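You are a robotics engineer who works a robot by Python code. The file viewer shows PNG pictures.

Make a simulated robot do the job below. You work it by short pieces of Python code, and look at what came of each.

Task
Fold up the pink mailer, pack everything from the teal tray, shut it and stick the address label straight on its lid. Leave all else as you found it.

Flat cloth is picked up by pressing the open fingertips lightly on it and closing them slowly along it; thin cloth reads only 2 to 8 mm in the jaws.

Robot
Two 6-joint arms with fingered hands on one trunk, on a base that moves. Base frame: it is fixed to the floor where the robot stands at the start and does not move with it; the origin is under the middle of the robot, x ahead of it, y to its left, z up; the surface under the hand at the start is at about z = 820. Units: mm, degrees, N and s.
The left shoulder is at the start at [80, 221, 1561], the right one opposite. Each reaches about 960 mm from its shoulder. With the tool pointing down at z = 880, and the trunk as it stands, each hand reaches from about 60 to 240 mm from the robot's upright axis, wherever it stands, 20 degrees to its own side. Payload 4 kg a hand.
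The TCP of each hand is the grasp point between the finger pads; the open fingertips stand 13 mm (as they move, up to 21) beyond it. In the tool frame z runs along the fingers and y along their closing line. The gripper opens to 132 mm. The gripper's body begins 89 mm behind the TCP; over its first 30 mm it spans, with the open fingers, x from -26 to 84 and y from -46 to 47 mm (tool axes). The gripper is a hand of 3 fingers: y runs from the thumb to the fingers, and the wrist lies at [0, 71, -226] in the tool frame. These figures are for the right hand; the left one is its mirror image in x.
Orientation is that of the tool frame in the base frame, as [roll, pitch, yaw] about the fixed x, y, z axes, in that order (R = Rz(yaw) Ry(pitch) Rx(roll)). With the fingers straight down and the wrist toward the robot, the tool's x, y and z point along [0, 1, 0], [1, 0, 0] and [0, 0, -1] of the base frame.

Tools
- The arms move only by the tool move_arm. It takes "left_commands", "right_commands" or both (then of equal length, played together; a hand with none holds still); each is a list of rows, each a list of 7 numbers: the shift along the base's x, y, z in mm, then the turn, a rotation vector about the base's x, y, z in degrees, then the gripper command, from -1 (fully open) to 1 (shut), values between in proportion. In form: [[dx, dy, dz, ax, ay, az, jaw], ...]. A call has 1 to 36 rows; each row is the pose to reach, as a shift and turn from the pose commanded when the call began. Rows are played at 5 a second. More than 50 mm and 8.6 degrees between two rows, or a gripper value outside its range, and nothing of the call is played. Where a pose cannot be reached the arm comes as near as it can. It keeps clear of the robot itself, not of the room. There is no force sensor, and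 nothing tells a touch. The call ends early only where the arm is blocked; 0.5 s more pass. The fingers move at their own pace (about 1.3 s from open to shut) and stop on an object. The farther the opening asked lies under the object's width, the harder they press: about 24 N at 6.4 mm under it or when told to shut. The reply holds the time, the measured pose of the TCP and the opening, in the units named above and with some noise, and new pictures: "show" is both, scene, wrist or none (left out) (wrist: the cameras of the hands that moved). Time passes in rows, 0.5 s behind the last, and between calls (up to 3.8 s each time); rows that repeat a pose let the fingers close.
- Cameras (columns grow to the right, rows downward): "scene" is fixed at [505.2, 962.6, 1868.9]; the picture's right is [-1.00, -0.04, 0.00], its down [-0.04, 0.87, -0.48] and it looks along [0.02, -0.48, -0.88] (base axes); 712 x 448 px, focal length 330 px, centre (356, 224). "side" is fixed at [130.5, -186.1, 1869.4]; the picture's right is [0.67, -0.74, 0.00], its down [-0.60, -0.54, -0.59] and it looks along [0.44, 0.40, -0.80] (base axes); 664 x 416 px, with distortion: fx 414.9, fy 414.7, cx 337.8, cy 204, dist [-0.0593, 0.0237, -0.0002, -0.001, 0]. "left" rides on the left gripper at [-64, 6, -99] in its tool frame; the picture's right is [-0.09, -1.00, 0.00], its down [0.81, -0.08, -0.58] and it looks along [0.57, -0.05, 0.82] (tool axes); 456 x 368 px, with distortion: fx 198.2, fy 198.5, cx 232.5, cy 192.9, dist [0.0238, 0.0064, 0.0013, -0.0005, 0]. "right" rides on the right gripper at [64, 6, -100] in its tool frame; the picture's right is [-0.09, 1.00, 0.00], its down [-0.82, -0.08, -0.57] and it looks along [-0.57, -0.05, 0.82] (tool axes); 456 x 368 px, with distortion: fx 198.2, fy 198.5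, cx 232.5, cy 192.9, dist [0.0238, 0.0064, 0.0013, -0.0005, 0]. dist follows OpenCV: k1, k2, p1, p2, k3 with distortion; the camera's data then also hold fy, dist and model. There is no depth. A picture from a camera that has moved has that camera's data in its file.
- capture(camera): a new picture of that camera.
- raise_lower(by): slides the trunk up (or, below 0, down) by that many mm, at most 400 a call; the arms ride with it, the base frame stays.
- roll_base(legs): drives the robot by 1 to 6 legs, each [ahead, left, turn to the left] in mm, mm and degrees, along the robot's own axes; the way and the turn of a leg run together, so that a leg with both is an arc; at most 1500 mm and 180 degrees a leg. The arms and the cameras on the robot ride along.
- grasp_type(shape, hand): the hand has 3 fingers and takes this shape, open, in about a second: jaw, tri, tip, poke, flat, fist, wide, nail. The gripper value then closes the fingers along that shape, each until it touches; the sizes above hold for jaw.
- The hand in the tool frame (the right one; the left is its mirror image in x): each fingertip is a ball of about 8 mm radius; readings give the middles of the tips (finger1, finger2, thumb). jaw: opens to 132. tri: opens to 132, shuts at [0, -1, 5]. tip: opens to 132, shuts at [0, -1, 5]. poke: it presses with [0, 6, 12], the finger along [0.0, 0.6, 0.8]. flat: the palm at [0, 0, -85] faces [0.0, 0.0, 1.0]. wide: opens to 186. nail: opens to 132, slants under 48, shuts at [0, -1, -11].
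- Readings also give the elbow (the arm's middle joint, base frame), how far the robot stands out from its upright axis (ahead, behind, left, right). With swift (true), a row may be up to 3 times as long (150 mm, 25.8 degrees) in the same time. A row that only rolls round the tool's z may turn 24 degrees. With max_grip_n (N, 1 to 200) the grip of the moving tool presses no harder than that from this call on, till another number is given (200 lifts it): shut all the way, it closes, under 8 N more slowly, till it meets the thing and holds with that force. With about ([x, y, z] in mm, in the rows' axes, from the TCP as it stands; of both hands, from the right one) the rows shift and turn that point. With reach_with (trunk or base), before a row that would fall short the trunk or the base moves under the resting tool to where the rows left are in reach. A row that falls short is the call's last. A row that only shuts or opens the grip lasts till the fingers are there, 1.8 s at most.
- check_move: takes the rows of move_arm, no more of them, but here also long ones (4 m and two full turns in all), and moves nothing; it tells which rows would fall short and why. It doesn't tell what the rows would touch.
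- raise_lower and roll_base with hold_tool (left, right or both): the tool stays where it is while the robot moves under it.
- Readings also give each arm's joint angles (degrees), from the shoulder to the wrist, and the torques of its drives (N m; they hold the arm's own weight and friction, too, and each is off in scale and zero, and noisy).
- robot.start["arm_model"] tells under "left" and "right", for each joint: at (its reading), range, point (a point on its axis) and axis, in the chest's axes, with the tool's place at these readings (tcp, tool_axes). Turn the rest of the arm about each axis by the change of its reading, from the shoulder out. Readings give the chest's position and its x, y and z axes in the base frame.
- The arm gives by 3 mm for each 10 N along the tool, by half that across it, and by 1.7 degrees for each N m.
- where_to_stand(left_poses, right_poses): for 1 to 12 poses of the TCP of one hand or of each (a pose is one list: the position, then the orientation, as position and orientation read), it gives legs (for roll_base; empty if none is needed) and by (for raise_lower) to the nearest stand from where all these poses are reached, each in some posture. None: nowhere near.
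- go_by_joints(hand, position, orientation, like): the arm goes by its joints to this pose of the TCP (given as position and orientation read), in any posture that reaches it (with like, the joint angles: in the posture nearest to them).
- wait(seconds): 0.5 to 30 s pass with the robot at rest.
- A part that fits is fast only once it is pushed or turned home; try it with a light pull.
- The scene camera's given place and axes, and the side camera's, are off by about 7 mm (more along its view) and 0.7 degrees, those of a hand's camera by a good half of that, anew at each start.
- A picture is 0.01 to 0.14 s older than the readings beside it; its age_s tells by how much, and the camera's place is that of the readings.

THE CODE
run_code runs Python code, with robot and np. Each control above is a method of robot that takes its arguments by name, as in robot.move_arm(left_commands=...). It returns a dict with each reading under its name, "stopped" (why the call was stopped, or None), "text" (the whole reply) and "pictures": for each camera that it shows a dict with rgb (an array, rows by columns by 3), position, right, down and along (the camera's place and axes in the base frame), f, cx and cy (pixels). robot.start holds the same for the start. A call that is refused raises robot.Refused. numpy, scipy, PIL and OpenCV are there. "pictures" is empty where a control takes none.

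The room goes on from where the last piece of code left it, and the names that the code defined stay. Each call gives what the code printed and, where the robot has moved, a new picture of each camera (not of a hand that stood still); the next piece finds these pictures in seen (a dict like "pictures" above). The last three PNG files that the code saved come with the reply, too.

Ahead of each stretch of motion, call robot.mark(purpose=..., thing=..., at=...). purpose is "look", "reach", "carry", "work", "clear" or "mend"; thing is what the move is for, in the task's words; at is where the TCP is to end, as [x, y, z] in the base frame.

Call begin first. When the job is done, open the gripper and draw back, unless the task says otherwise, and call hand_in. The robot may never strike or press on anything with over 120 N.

Request:
begin()

```text
The code runs in /workdir/runs/start0.
t: 0.0
left_position: [729.0, 221.7, 1030.9]
left_orientation: [151.4, 0.1, 89.9]
left_opening: 132.0
left_shape: jaw
left_fingertips: [[-11.6, 74.4, 4.5], [12.3, 73.4, 5.2], [-0.2, -75.2, 4.2]]
left_joint angles: [0.0, 36.7, 0.0, 56.6, 0.0, -104.5, -0.1]
left_joint torques: [-1.44, 20.13, -1.5, 7.05, -0.02, 0.02, -0.14]
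left_elbow: [334.4, 220.0, 1285.3]
right_position: [529.0, 102.7, 990.8]
right_orientation: [-179.9, 0.1, 90.0]
right_opening: 132.4
right_shape: jaw
right_fingertips: [[11.4, 74.1, 5.1], [-13.0, 74.2, 5.3], [-0.1, -75.0, 3.8]]
right_joint angles: [-32.0, 41.2, 0.0, 41.0, 22.1, -115.7, 35.6]
right_joint torques: [-0.15, 22.34, 0.51, 6.95, 0.16, -0.48, 0.05]
right_elbow: [314.0, -76.6, 1304.4]
trunk travel left (down, up): [-814.0, 26.0]
robot x, y, heading: [-0.6, 2.6, 0.0]
stands out: [807.0, 290.0, 294.0, 318.0]
chest position: [5.7, 1.0, 1561.3]
chest axes: [[1.0, 0.0, -0.0034], [0.0, 1.0, -0.0009], [0.0034, 0.0009, 1.0]]
at 0 s; pictures: scene, right, left, side
```

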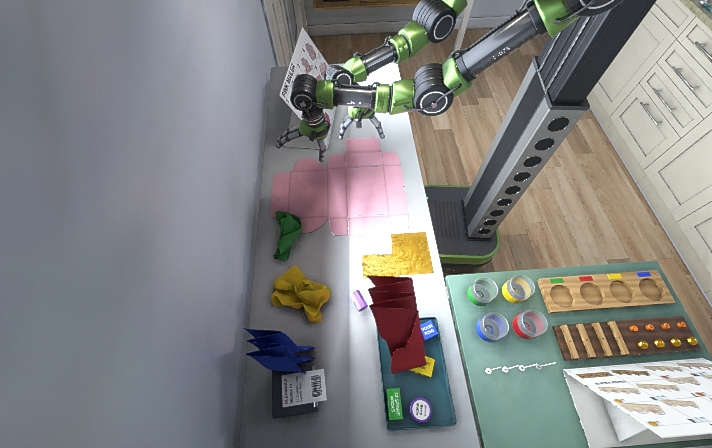

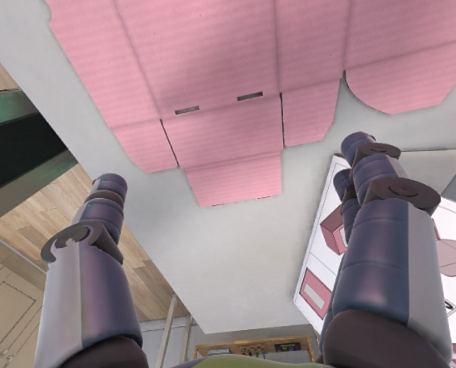

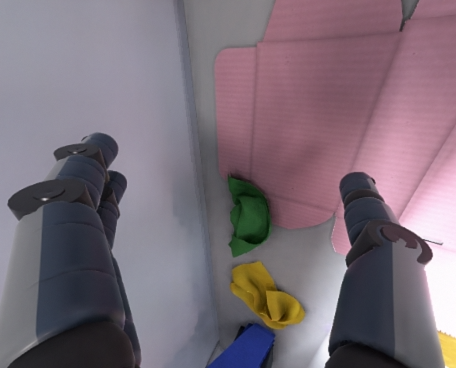

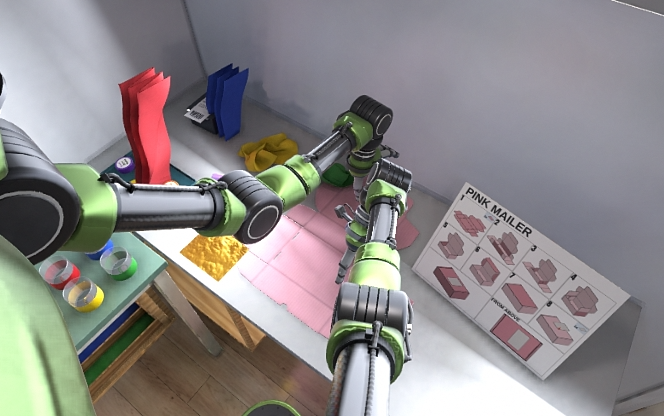

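```python
from PIL import Image
import os, json
print(robot.start.keys())
P=robot.start['pictures']
for k,v in P.items():
    print(k,{a:(b if a!='rgb' else b.shape) for a,b in v.items()})
print(robot.start['arm_model'])
def crop(rgb,box,s,name):
    im=Image.fromarray(rgb).crop(box)
    im=im.resize((int(im.width*s),int(im.height*s)),Image.LANCZOS); im.save(name); return im
crop(P['side']['rgb'],(400,170,650,400),5,'a.png')
crop(P['scene']['rgb'],(230,250,480,448),5,'b.png')
crop(P['scene']['rgb'],(250,100,450,280),6,'c.png')
print([m for m in dir(robot) if not m.startswith('_')])
```

```text
dict_keys(['stopped', 'text', 't', 'left_position', 'left_orientation', 'left_opening', 'left_shape', 'left_fingertips', 'left_joint angles', 'left_joint torques', 'left_elbow', 'right_position', 'right_orientation', 'right_opening', 'right_shape', 'right_fingertips', 'right_joint angles', 'right_joint torques', 'right_elbow', 'trunk travel left (down, up)', 'robot x, y, heading', 'stands out', 'chest position', 'chest axes', 'pictures', 'arm_model'])
scene {'position': array([ 505.2,  962.6, 1868.9]), 'right': array([-0.999 , -0.0436,  0.    ]), 'down': array([-0.0382,  0.8748, -0.483 ]), 'along': array([ 0.0211, -0.4825, -0.8756]), 'f': 329.5, 'cx': 356.0, 'cy': 224.0, 'age_s': 0.065, 'rgb': (448, 712, 3)}
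right {'position': array([ 537.1,  165.8, 1090.7]), 'right': array([ 9.958e-01, -9.170e-02, -6.000e-04]), 'down': array([-0.0746, -0.8142,  0.5758]), 'along': array([-0.0533, -0.5734, -0.8175]), 'f': 198.2, 'cx': 232.5, 'cy': 192.9, 'fy': 198.5, 'dist': array([ 0.0238,  0.0064,  0.0013, -0.0005,  0.    ]), 'model': 'radial', 'age_s': 0.018, 'rgb': (368, 456, 3)}
left {'position': array([ 685.7,  156.7, 1120.6]), 'right': array([-0.8738, -0.0914, -0.4777]), 'down': array([-0.3412,  0.8151,  0.4683]), 'along': array([ 0.3465,  0.5722, -0.7433]), 'f': 198.2, 'cx': 232.5, 'cy': 192.9, 'fy': 198.5, 'dist': array([ 0.0238,  0.0064,  0.0013, -0.0005,  0.    ]), 'model': 'radial', 'age_s': 0.029, 'rgb': (368, 456, 3)}
side {'position': array([ 130.5, -186.1, 1869.4]), 'right': array([ 0.6722, -0.7403,  0.    ]), 'down': array([-0.5955, -0.5408, -0.5941]), 'along': array([ 0.4398,  0.3994, -0.8044]), 'f': 414.9, 'cx': 337.8, 'cy': 204.0, 'fy': 414.7, 'dist': array([-0.0593,  0.0237, -0.0002, -0.001 ,  0.    ]), 'model': 'radial', 'age_s': 0.089, 'rgb': (416, 664, 3)}
{'left': {'at': [0.0, 36.71, 0.0, 56.56, -0.01, -104.48, -0.05], 'range': [[-107.0, 107.0], [-66.0, 124.0], [0.0, 0.0], [2.0, 147.0], [-164.0, 164.0], [-115.0, 115.0], [-172.0, 172.0]], 'point': [[74.3, 219.3, 104.2], [74.6, 219.4, 0.6], [142.2, 219.5, -89.4], [330.2, 219.6, -276.5], [441.7, 219.7, -307.7], [673.9, 219.6, -293.7], [660.5, 219.7, -362.4]], 'axis': [[-0.0034, -0.0009, 1.0], [-0.0001, -1.0, -0.0009], [0.0, 0.0, 0.0], [-0.0001, -1.0, -0.0009], [-0.9982, 0.0001, -0.0605], [0.0, -1.0, -0.0011], [0.1911, -0.0011, 0.9816]], 'slides': [False, False, False, False, False, False, False], 'tcp': [721.3, 219.8, -525.3], 'tool_axes': [[0.0009, 1.0, 0.001], [0.8748, -0.0013, 0.4845], [0.4845, 0.0004, -0.8748]]}, 'right':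 {'at': [-31.96, 41.16, 0.0, 40.96, 22.11, -115.69, 35.57], 'range': [[-107.0, 107.0], [-66.0, 124.0], [0.0, 0.0], [2.0, 147.0], [-164.0, 164.0], [-115.0, 115.0], [-172.0, 172.0]], 'point': [[74.3, -222.4, 103.8], [74.6, -222.3, 0.2], [137.8, -183.0, -84.2], [309.2, -76.3, -256.2], [396.9, -21.6, -308.4], [592.5, 100.4, -339.6], [547.8, 100.4, -393.4]], 'axis': [[0.0034, 0.0009, -1.0], [0.5293, -0.8484, 0.001], [0.0, 0.0, 0.0], [0.5293, -0.8484, 0.001], [0.8409, 0.5244, -0.1338], [0.4478, -0.813, -0.3721], [-0.6384, 0.0006, -0.7697]], 'slides': [False, False, False, False, False, False, False], 'tcp': [523.1, 100.5, -565.6], 'tool_axes': [[-0.0001, 1.0, 0.0009], [1.0, 0.0001, 0.0057], [0.0057, 0.0009, -1.0]]}}
['Refused', 'start']
at 0 s; pictures: a.png, b.png, c.png
```

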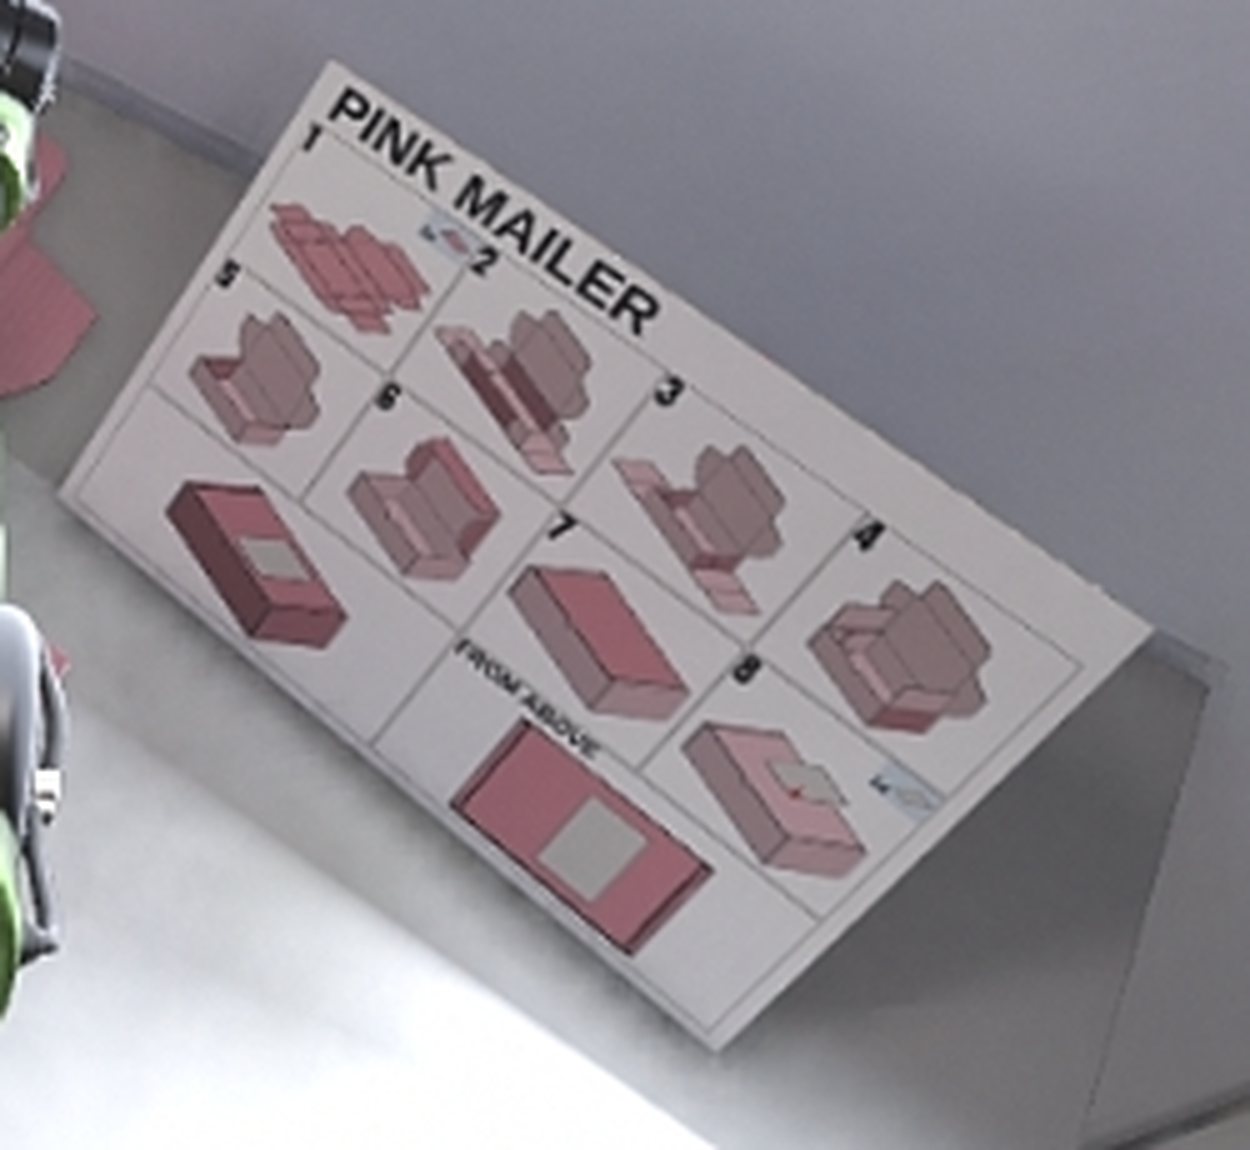

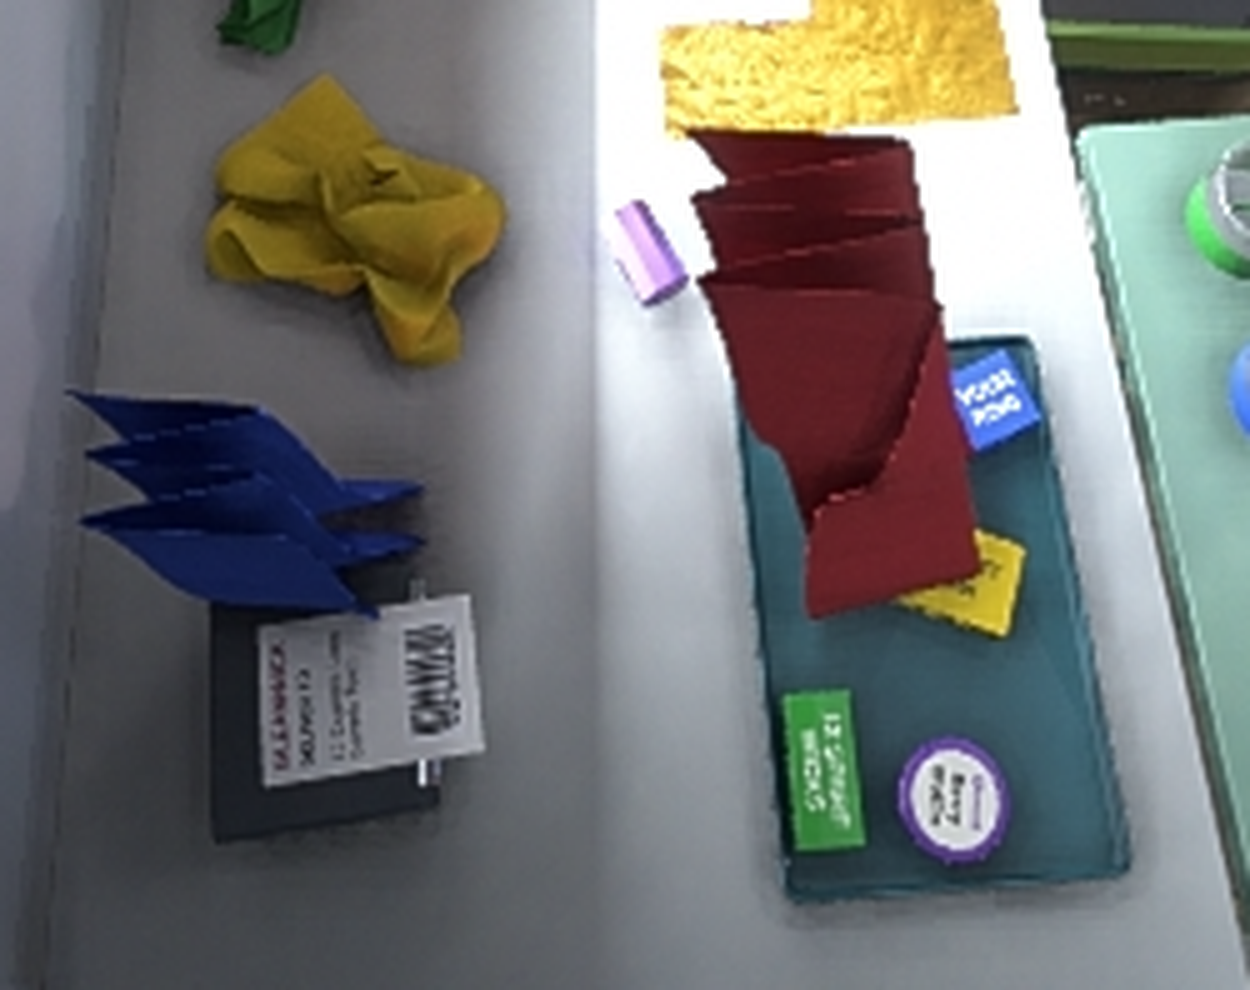

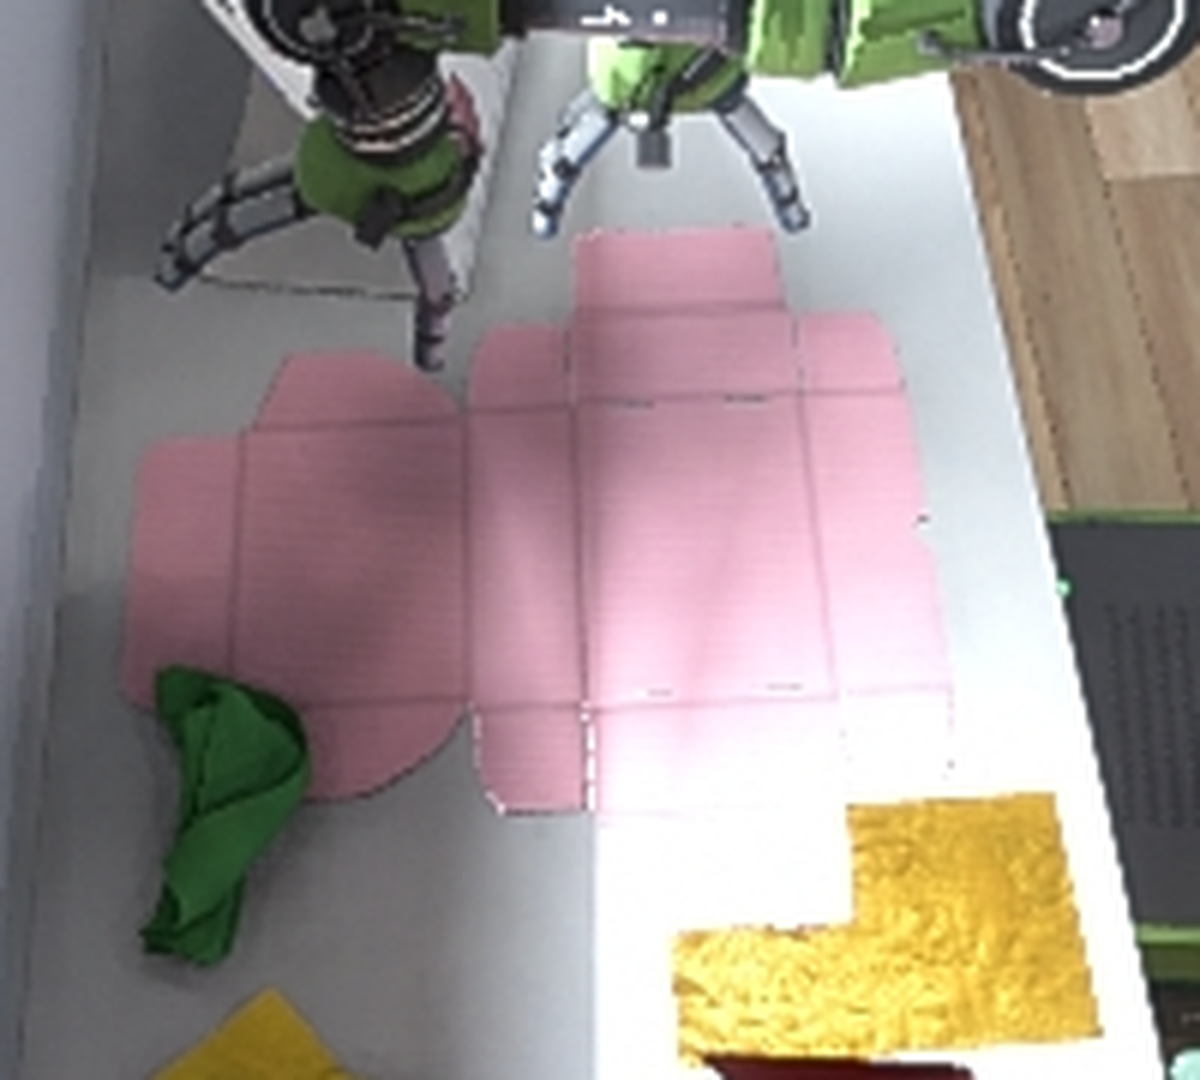

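```python
import cv2
from scipy.spatial.transform import Rotation as Rot
def cap(cam,n=1):
    ims=[];
    for i in range(n):
        r=robot.capture(camera=cam); p=r['pictures'][cam]; ims.append(p['rgb'].astype(np.float32))
    p=dict(p); p['rgb']=np.clip(np.mean(ims,0)+0.5,0,255).astype(np.uint8); return p
def Kof(p):
    return np.array([[p['f'],0,p['cx']],[0,p.get('fy',p['f']),p['cy']],[0,0,1.]]), np.array(p.get('dist',np.zeros(5)),float)
def Rof(p): return np.array([p['right'],p['down'],p['along']],float)
def proj(p,X):
    X=np.atleast_2d(np.array(X,float)); K,D=Kof(p)
    c=(X-p['position'])@Rof(p).T
    x=c[:,0]/c[:,2]; y=c[:,1]/c[:,2]; r2=x*x+y*y
    k=1+D[0]*r2+D[1]*r2*r2+D[4]*r2**3
    xd=x*k+2*D[2]*x*y+D[3]*(r2+2*x*x); yd=y*k+D[2]*(r2+2*y*y)+2*D[3]*x*y
    uv=np.stack([K[0,0]*xd+K[0,2],K[1,1]*yd+K[1,2]],1)
    uv[c[:,2]<=1]=-1e4
    return uv
def ray(p,uv):
    K,D=Kof(p); uv=np.array(uv,float).reshape(-1,1,2)
    n=cv2.undistortPoints(uv,K,D).reshape(-1,2)
    d=np.c_[n,np.ones(len(n))]@Rof(p); return d/np.linalg.norm(d,axis=1,keepdims=True)
def onz(p,uv,z=820):
    d=ray(p,uv); t=(z-p['position'][2])/d[:,2]; return p['position']+d*t[:,None]
def tri(ps,uvs):
    A=np.zeros((3,3)); b=np.zeros(3)
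    for p,uv in zip(ps,uvs):
        d=ray(p,uv)[0]; M=np.eye(3)-np.outer(d,d); A+=M; b+=M@p['position']
    X=np.linalg.solve(A,b); return X,[np.round(proj(p,X)[0]-uv,1) for p,uv in zip(ps,uvs)]
def ortho(p,x0,x1,y0,y1,z=821,s=2,name=None,grid=50,gam=1):
    # picture: up = +x, left = +y
    xs=np.arange(x1,x0,-1/s); ys=np.arange(y1,y0,-1/s)
    Y,X=np.meshgrid(ys,xs); uv=proj(p,np.c_[X.ravel(),Y.ravel(),np.full(X.size,z)])
    im=cv2.remap(p['rgb'],uv[:,0].reshape(X.shape).astype(np.float32),uv[:,1].reshape(X.shape).astype(np.float32),cv2.INTER_CUBIC)
    if gam!=1: im=(255*(im/255.)**gam).astype(np.uint8)
    im=np.ascontiguousarray(im)
    if grid:
        for x in np.arange(np.ceil(x0/grid)*grid,x1,grid):
            r=int(round((x1-x)*s)); cv2.line(im,(0,r),(12,r),(0,255,255),1); cv2.putText(im,str(int(x)),(14,r+4),0,0.45,(0,255,255),1)
            for y in np.arange(np.ceil(y0/grid)*grid,y1,grid):
                c=int(round((y1-y)*s)); cv2.drawMarker(im,(c,r),(0,200,255),cv2.MARKER_CROSS,5,1)
        for y in np.arange(np.ceil(y0/grid)*grid,y1,grid):
            c=int(round((y1-y)*s)); cv2.line(im,(c,0),(c,12),(0,255,255),1); cv2.putText(im,str(int(y)),(c-14,26),0,0.45,(0,255,255),1)
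    if name: Image.fromarray(im).save(name)
    return im
S0={c:cap(c,8) for c in ['scene','side','left','right']}
ortho(S0['scene'],200,900,-200,650,s=1.6,name='a.png')
ortho(S0['right'],200,900,-200,400,s=1.8,name='b.png')
ortho(S0['left'],300,900,-100,650,s=1.8,name='c.png')
```

```text
at 0 s; pictures: a.png, b.png, c.png
```

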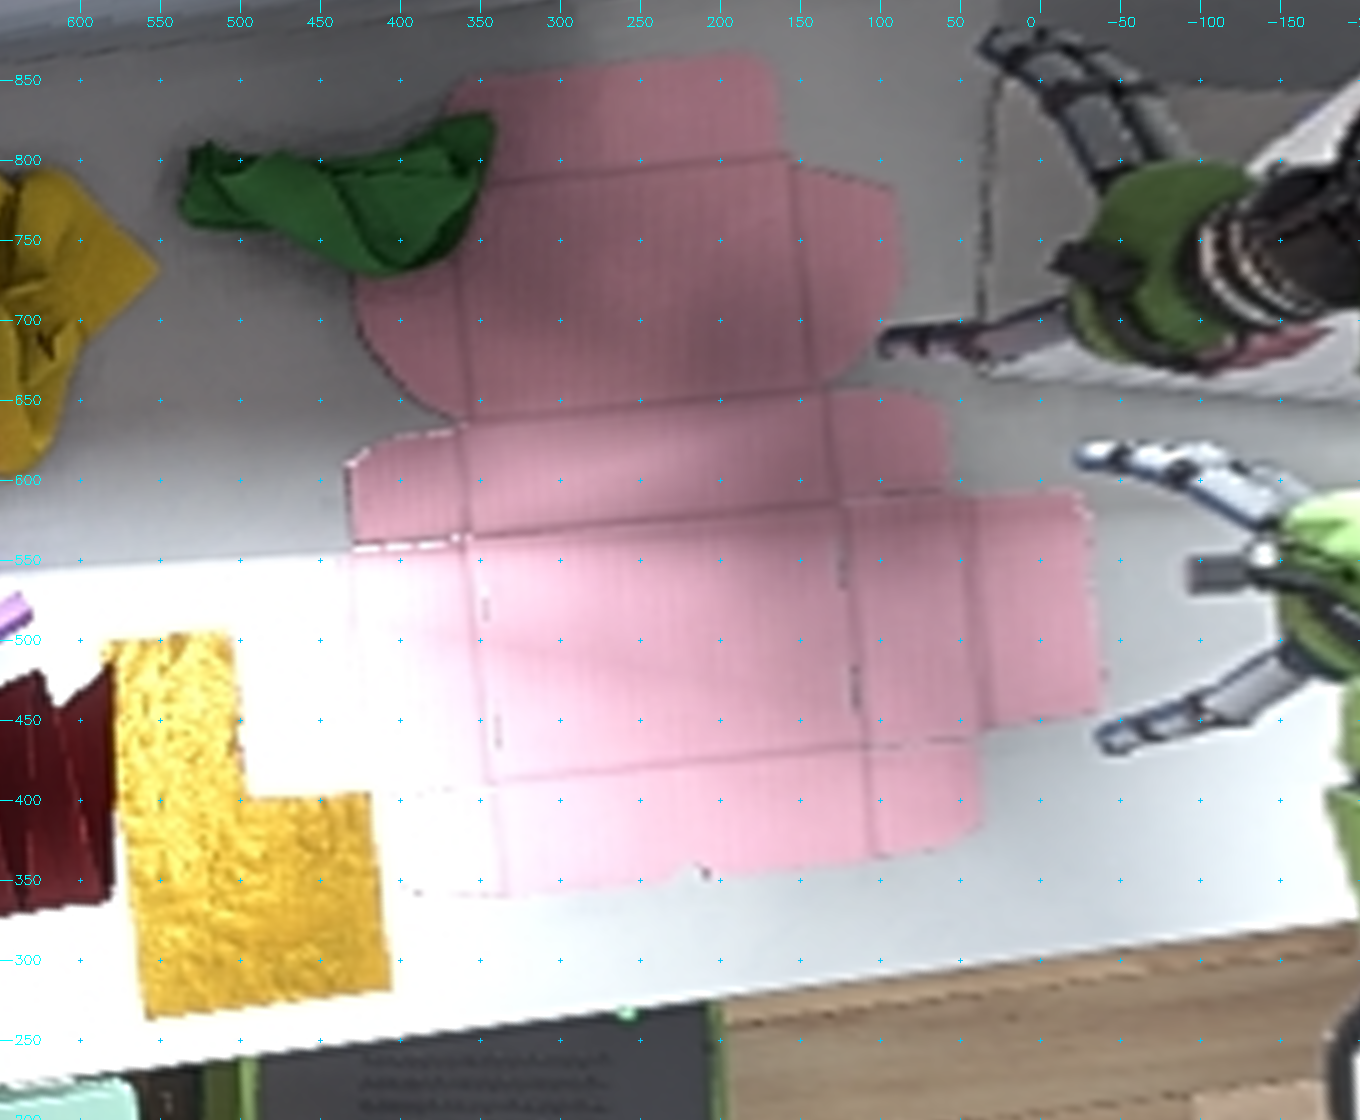

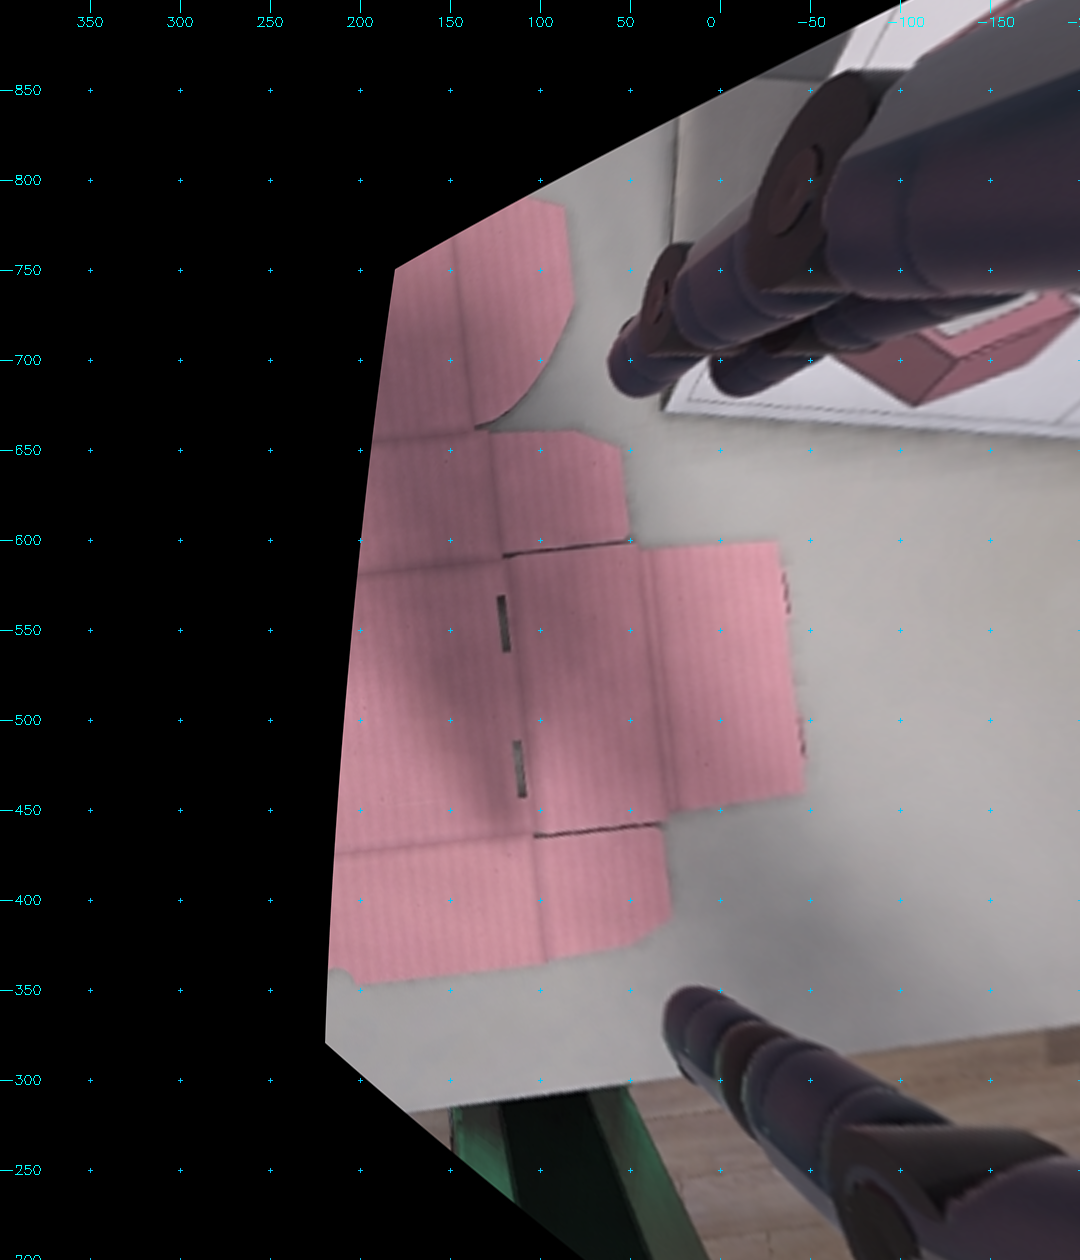

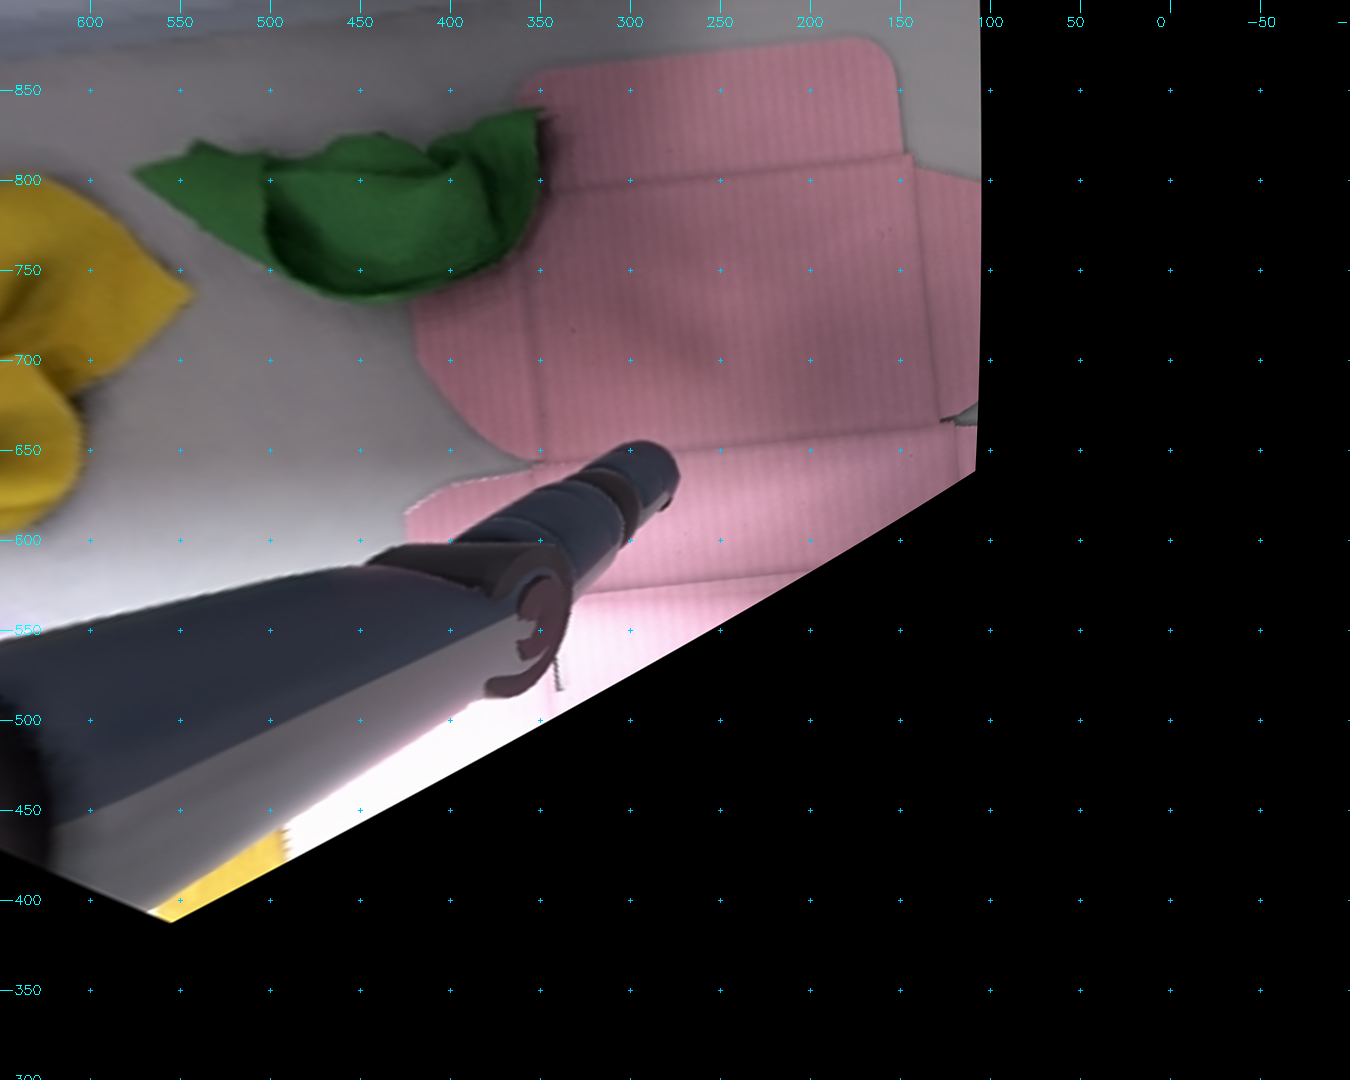

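```python
sd=cap('side',16)
src=np.float32([[400+331/5,170+60/5],[400+1157/5,170+630/5],[400+717/5,170+1052/5],[400+58/5,170+493/5]])-0.5
dst=np.float32([[0,0],[1500,0],[1500,1060],[0,1060]])
H=cv2.getPerspectiveTransform(src,dst)
im=cv2.warpPerspective(sd['rgb'],H,(1500,1060),flags=cv2.INTER_LANCZOS4)
im=np.clip((im.astype(float)-30)*1.6,0,255).astype(np.uint8)
Image.fromarray(im).save('a.png')
crop(sd['rgb'],(90,50,330,290),5,'b.png')
crop(sd['rgb'],(170,130,430,350),5,'c.png')
```

```text
at 0 s; pictures: a.png, b.png, c.png
```

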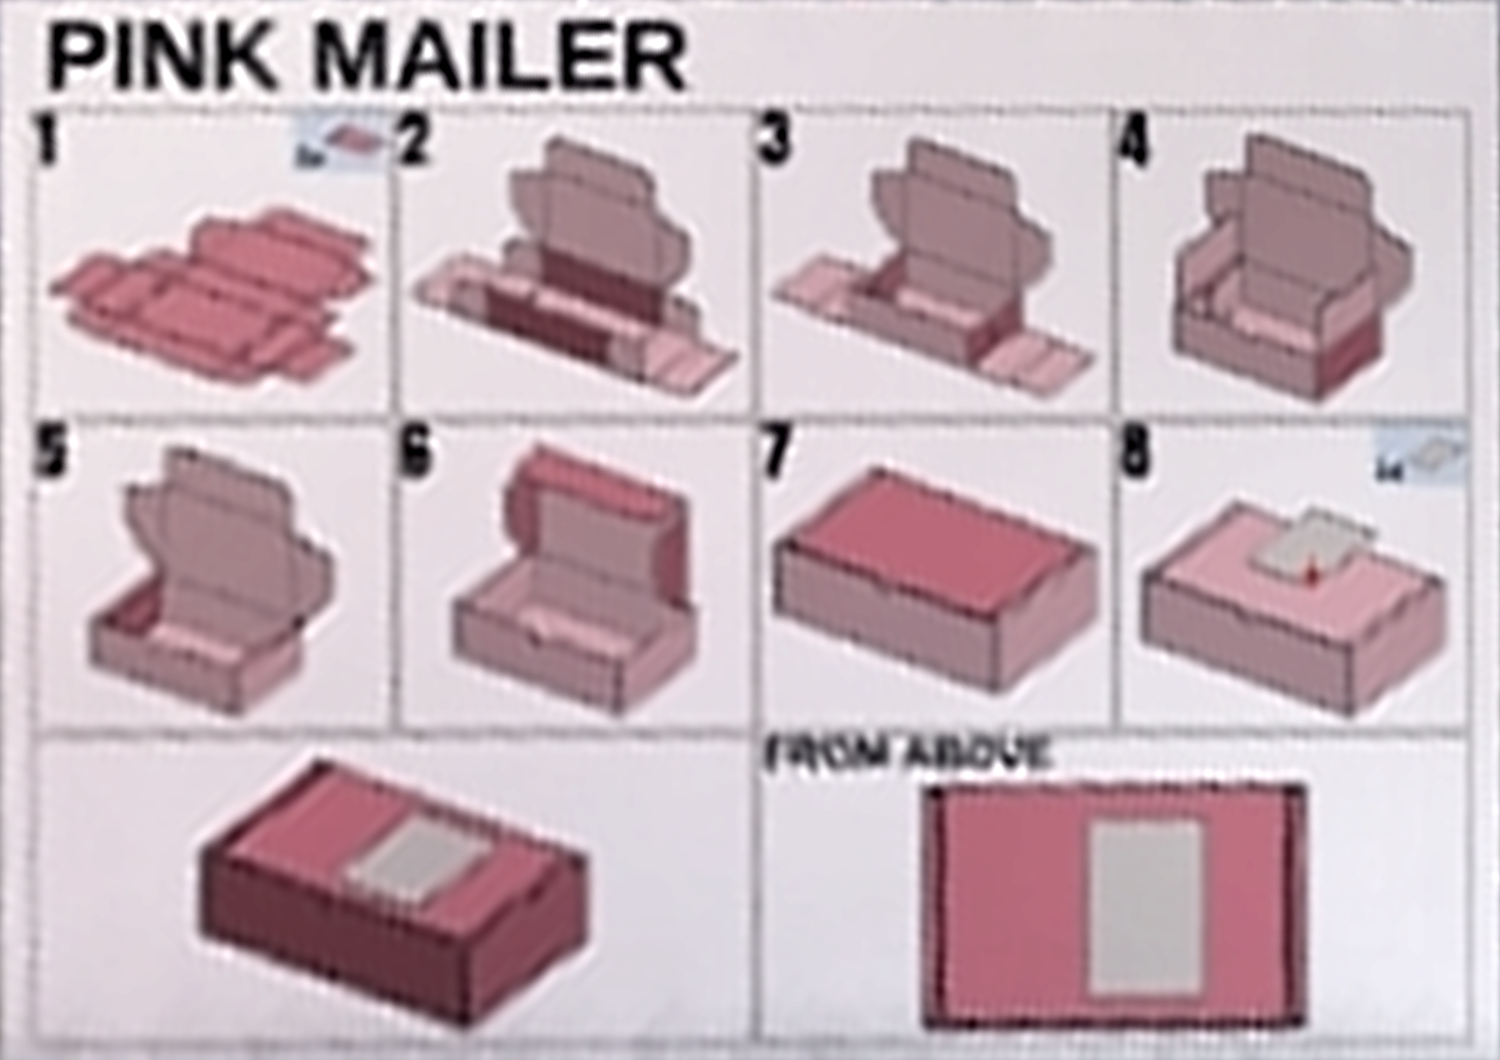

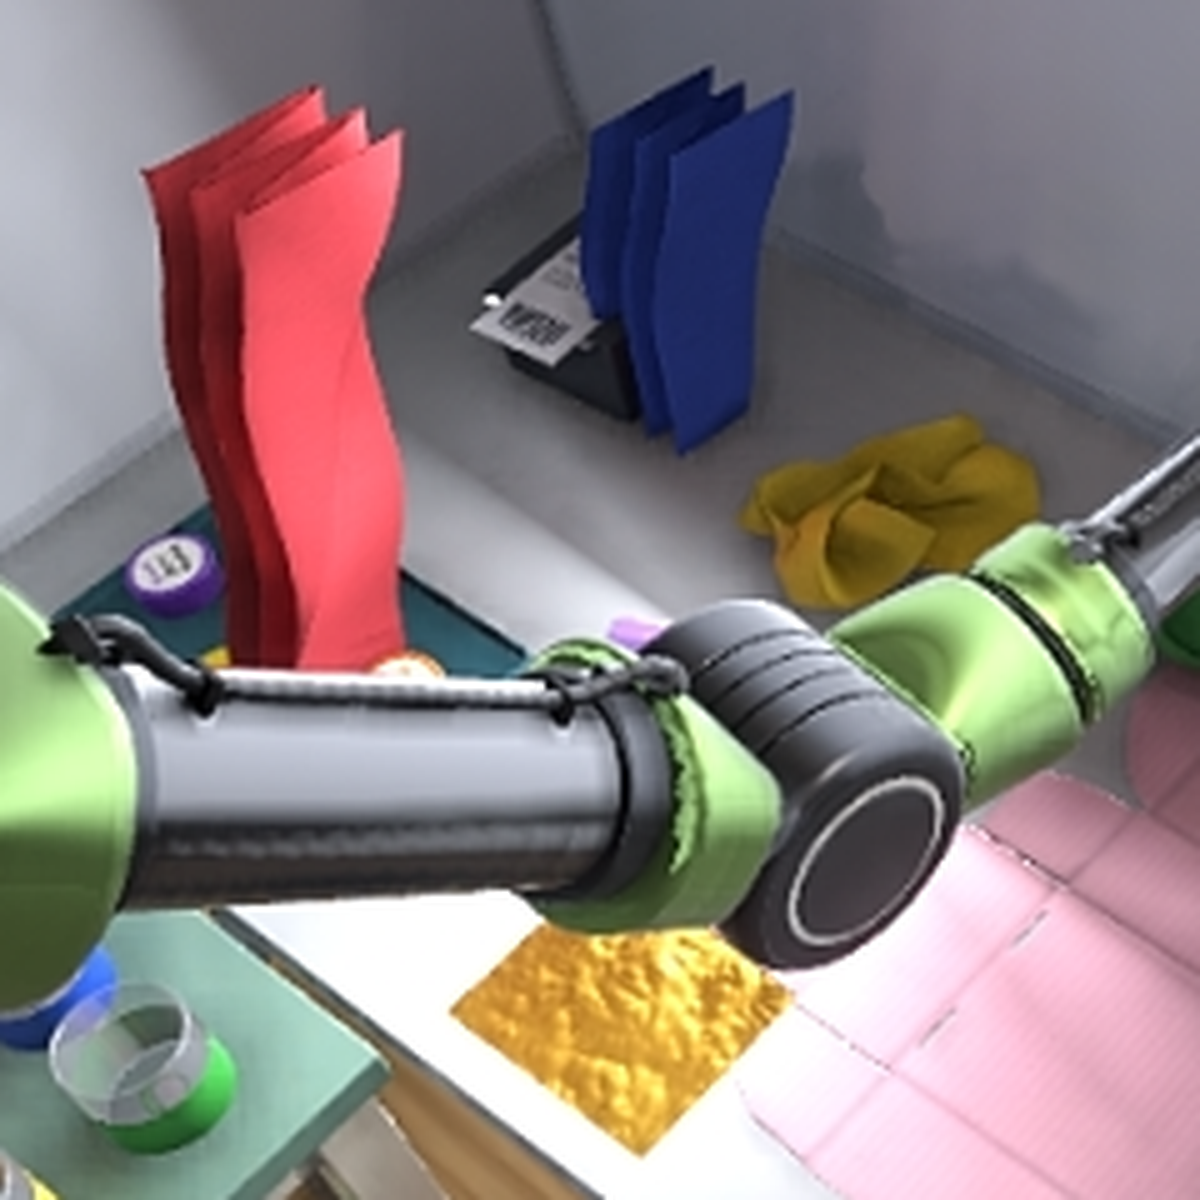

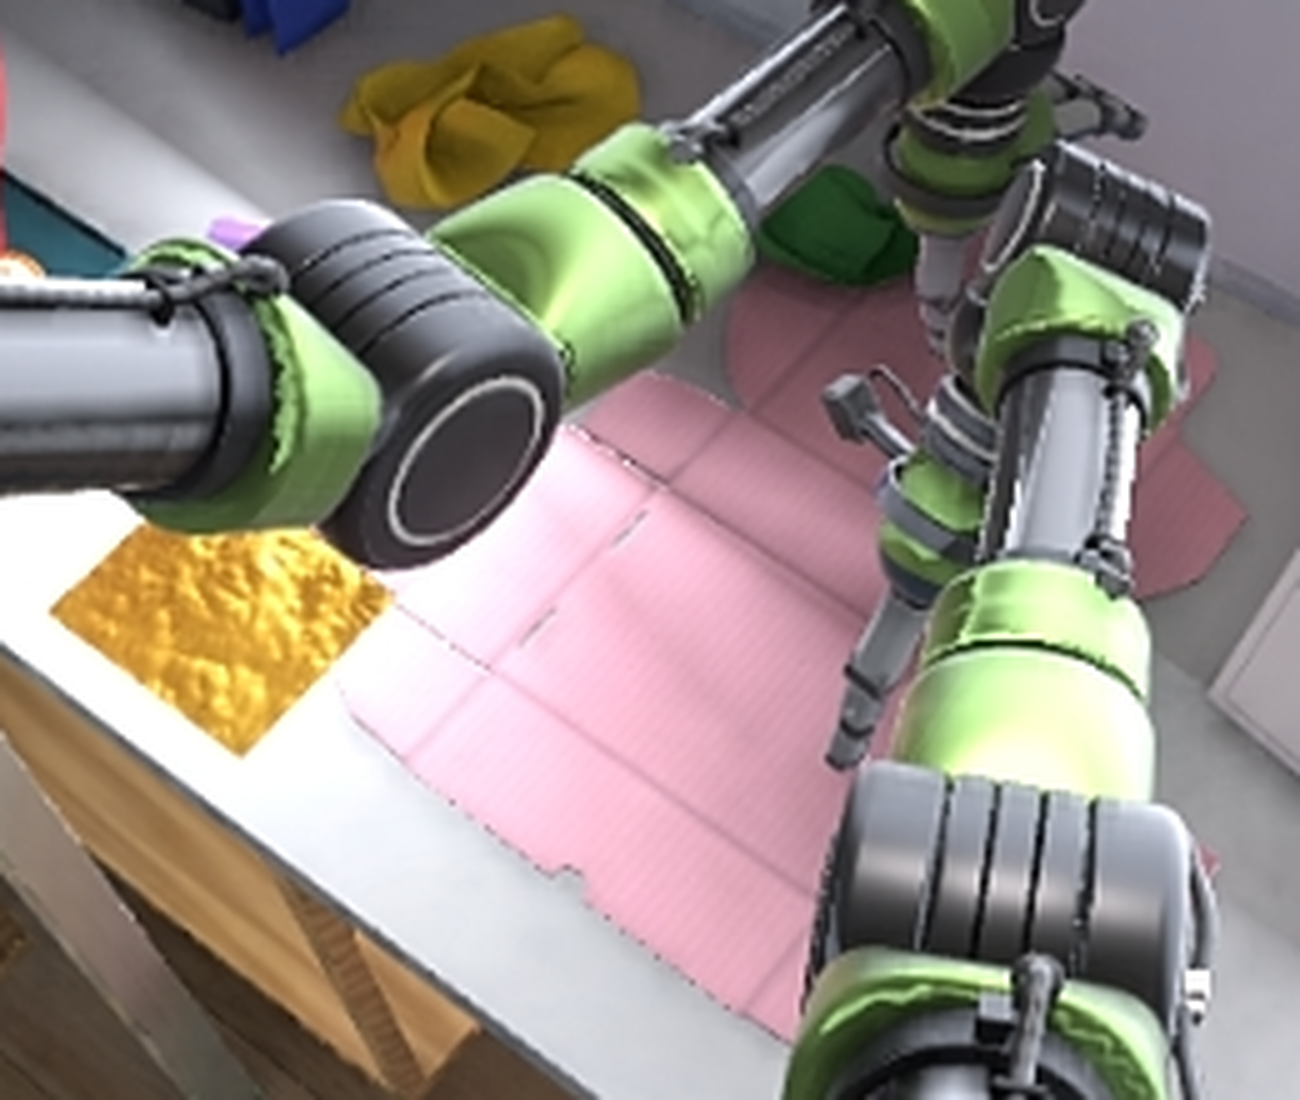

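```python
r=robot.wait(seconds=1.5)
sc=cap('scene',8); sd=cap('side',8)
print(np.abs(sc['rgb'].astype(int)-S0['scene']['rgb']).mean(), np.abs(sd['rgb'].astype(int)-S0['side']['rgb']).mean())
def b2(u,v): return (230+u/5-0.5,250+v/5-0.5)
def s2(u,v): return (90+u/5-0.5,50+v/5-0.5)
for n,a,b in [('red top far-right',b2(688,130),s2(402,130)),('red top near',b2(910,142),s2(237,213)),('red top 3 far',b2(700,278),s2(318,88)),('red top 3 near',b2(940,305),s2(143,172)),
   ('blue top',b2(68,392),s2(793,92)),('blue bottom',b2(425,490),s2(683,455)),('tin',b2(952,802),s2(168,563)),('label c1',b2(485,750),s2(471,326)),('label c2',b2(470,596),s2(553,367))]:
    print(n,tri([sc,sd],[a,b]))
print(onz(sc,[b2(810,617),b2(980,572),b2(790,900),b2(1130,875),b2(1035,340)]))
ortho(sc,150,900,500,1150,s=1.8,name='a.png',gam=0.7)
crop(sd['rgb'],(100,130,240,220),9,'b.png')
crop(sc['rgb'],(345,260,470,440),7,'c.png')
```

```text
0.543004280363831 1.3532036801050356
red top far-right (array([ 495.03620238,  726.1629325 , 1223.7226148 ]), [array([-1.2, -0.4]), array([-0.9,  0.4])])
red top near (array([ 402.92505179,  728.62412132, 1225.68679424]), [array([-0.6, -0.2]), array([-0.5,  0.1])])
red top 3 far (array([ 487.05579467,  788.2142771 , 1225.12711862]), [array([-0.4, -0.1]), array([-0.3,  0.1])])
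red top 3 near (array([ 391.21441325,  795.11864831, 1224.27784276]), [array([0.6, 0.2]), array([ 0.5, -0.1])])
blue top (array([ 787.46643896,  809.10030678, 1051.15222978]), [array([-1. , -0.5]), array([-0.7,  0.5])])
blue bottom (array([639.21364104, 814.25923725, 825.36617893]), [array([-1. , -0.4]), array([-0.8,  0.4])])
tin (array([333.21663843, 964.99845798, 854.00593393]), [array([0.1, 0.1]), array([ 0.1, -0. ])])
label c1 (array([583.41130518, 951.38425408, 902.73409854]), [array([-0.5, -0.2]), array([-0.4,  0.1])])
label c2 (array([598.42515022, 878.23144831, 898.69721382]), [array([-0.5, -0.2]), array([-0.4,  0.2])])
[[ 405.67298797  874.49879533  820.        ]
 [ 305.41804802  845.86475138  820.        ]
 [ 417.65030908 1015.11509948  820.        ]
 [ 232.71543685  995.46851856  820.        ]
 [ 263.0272684   708.91884737  820.        ]]
at 2 s; pictures: scene, side, a.png, b.png, c.png
```

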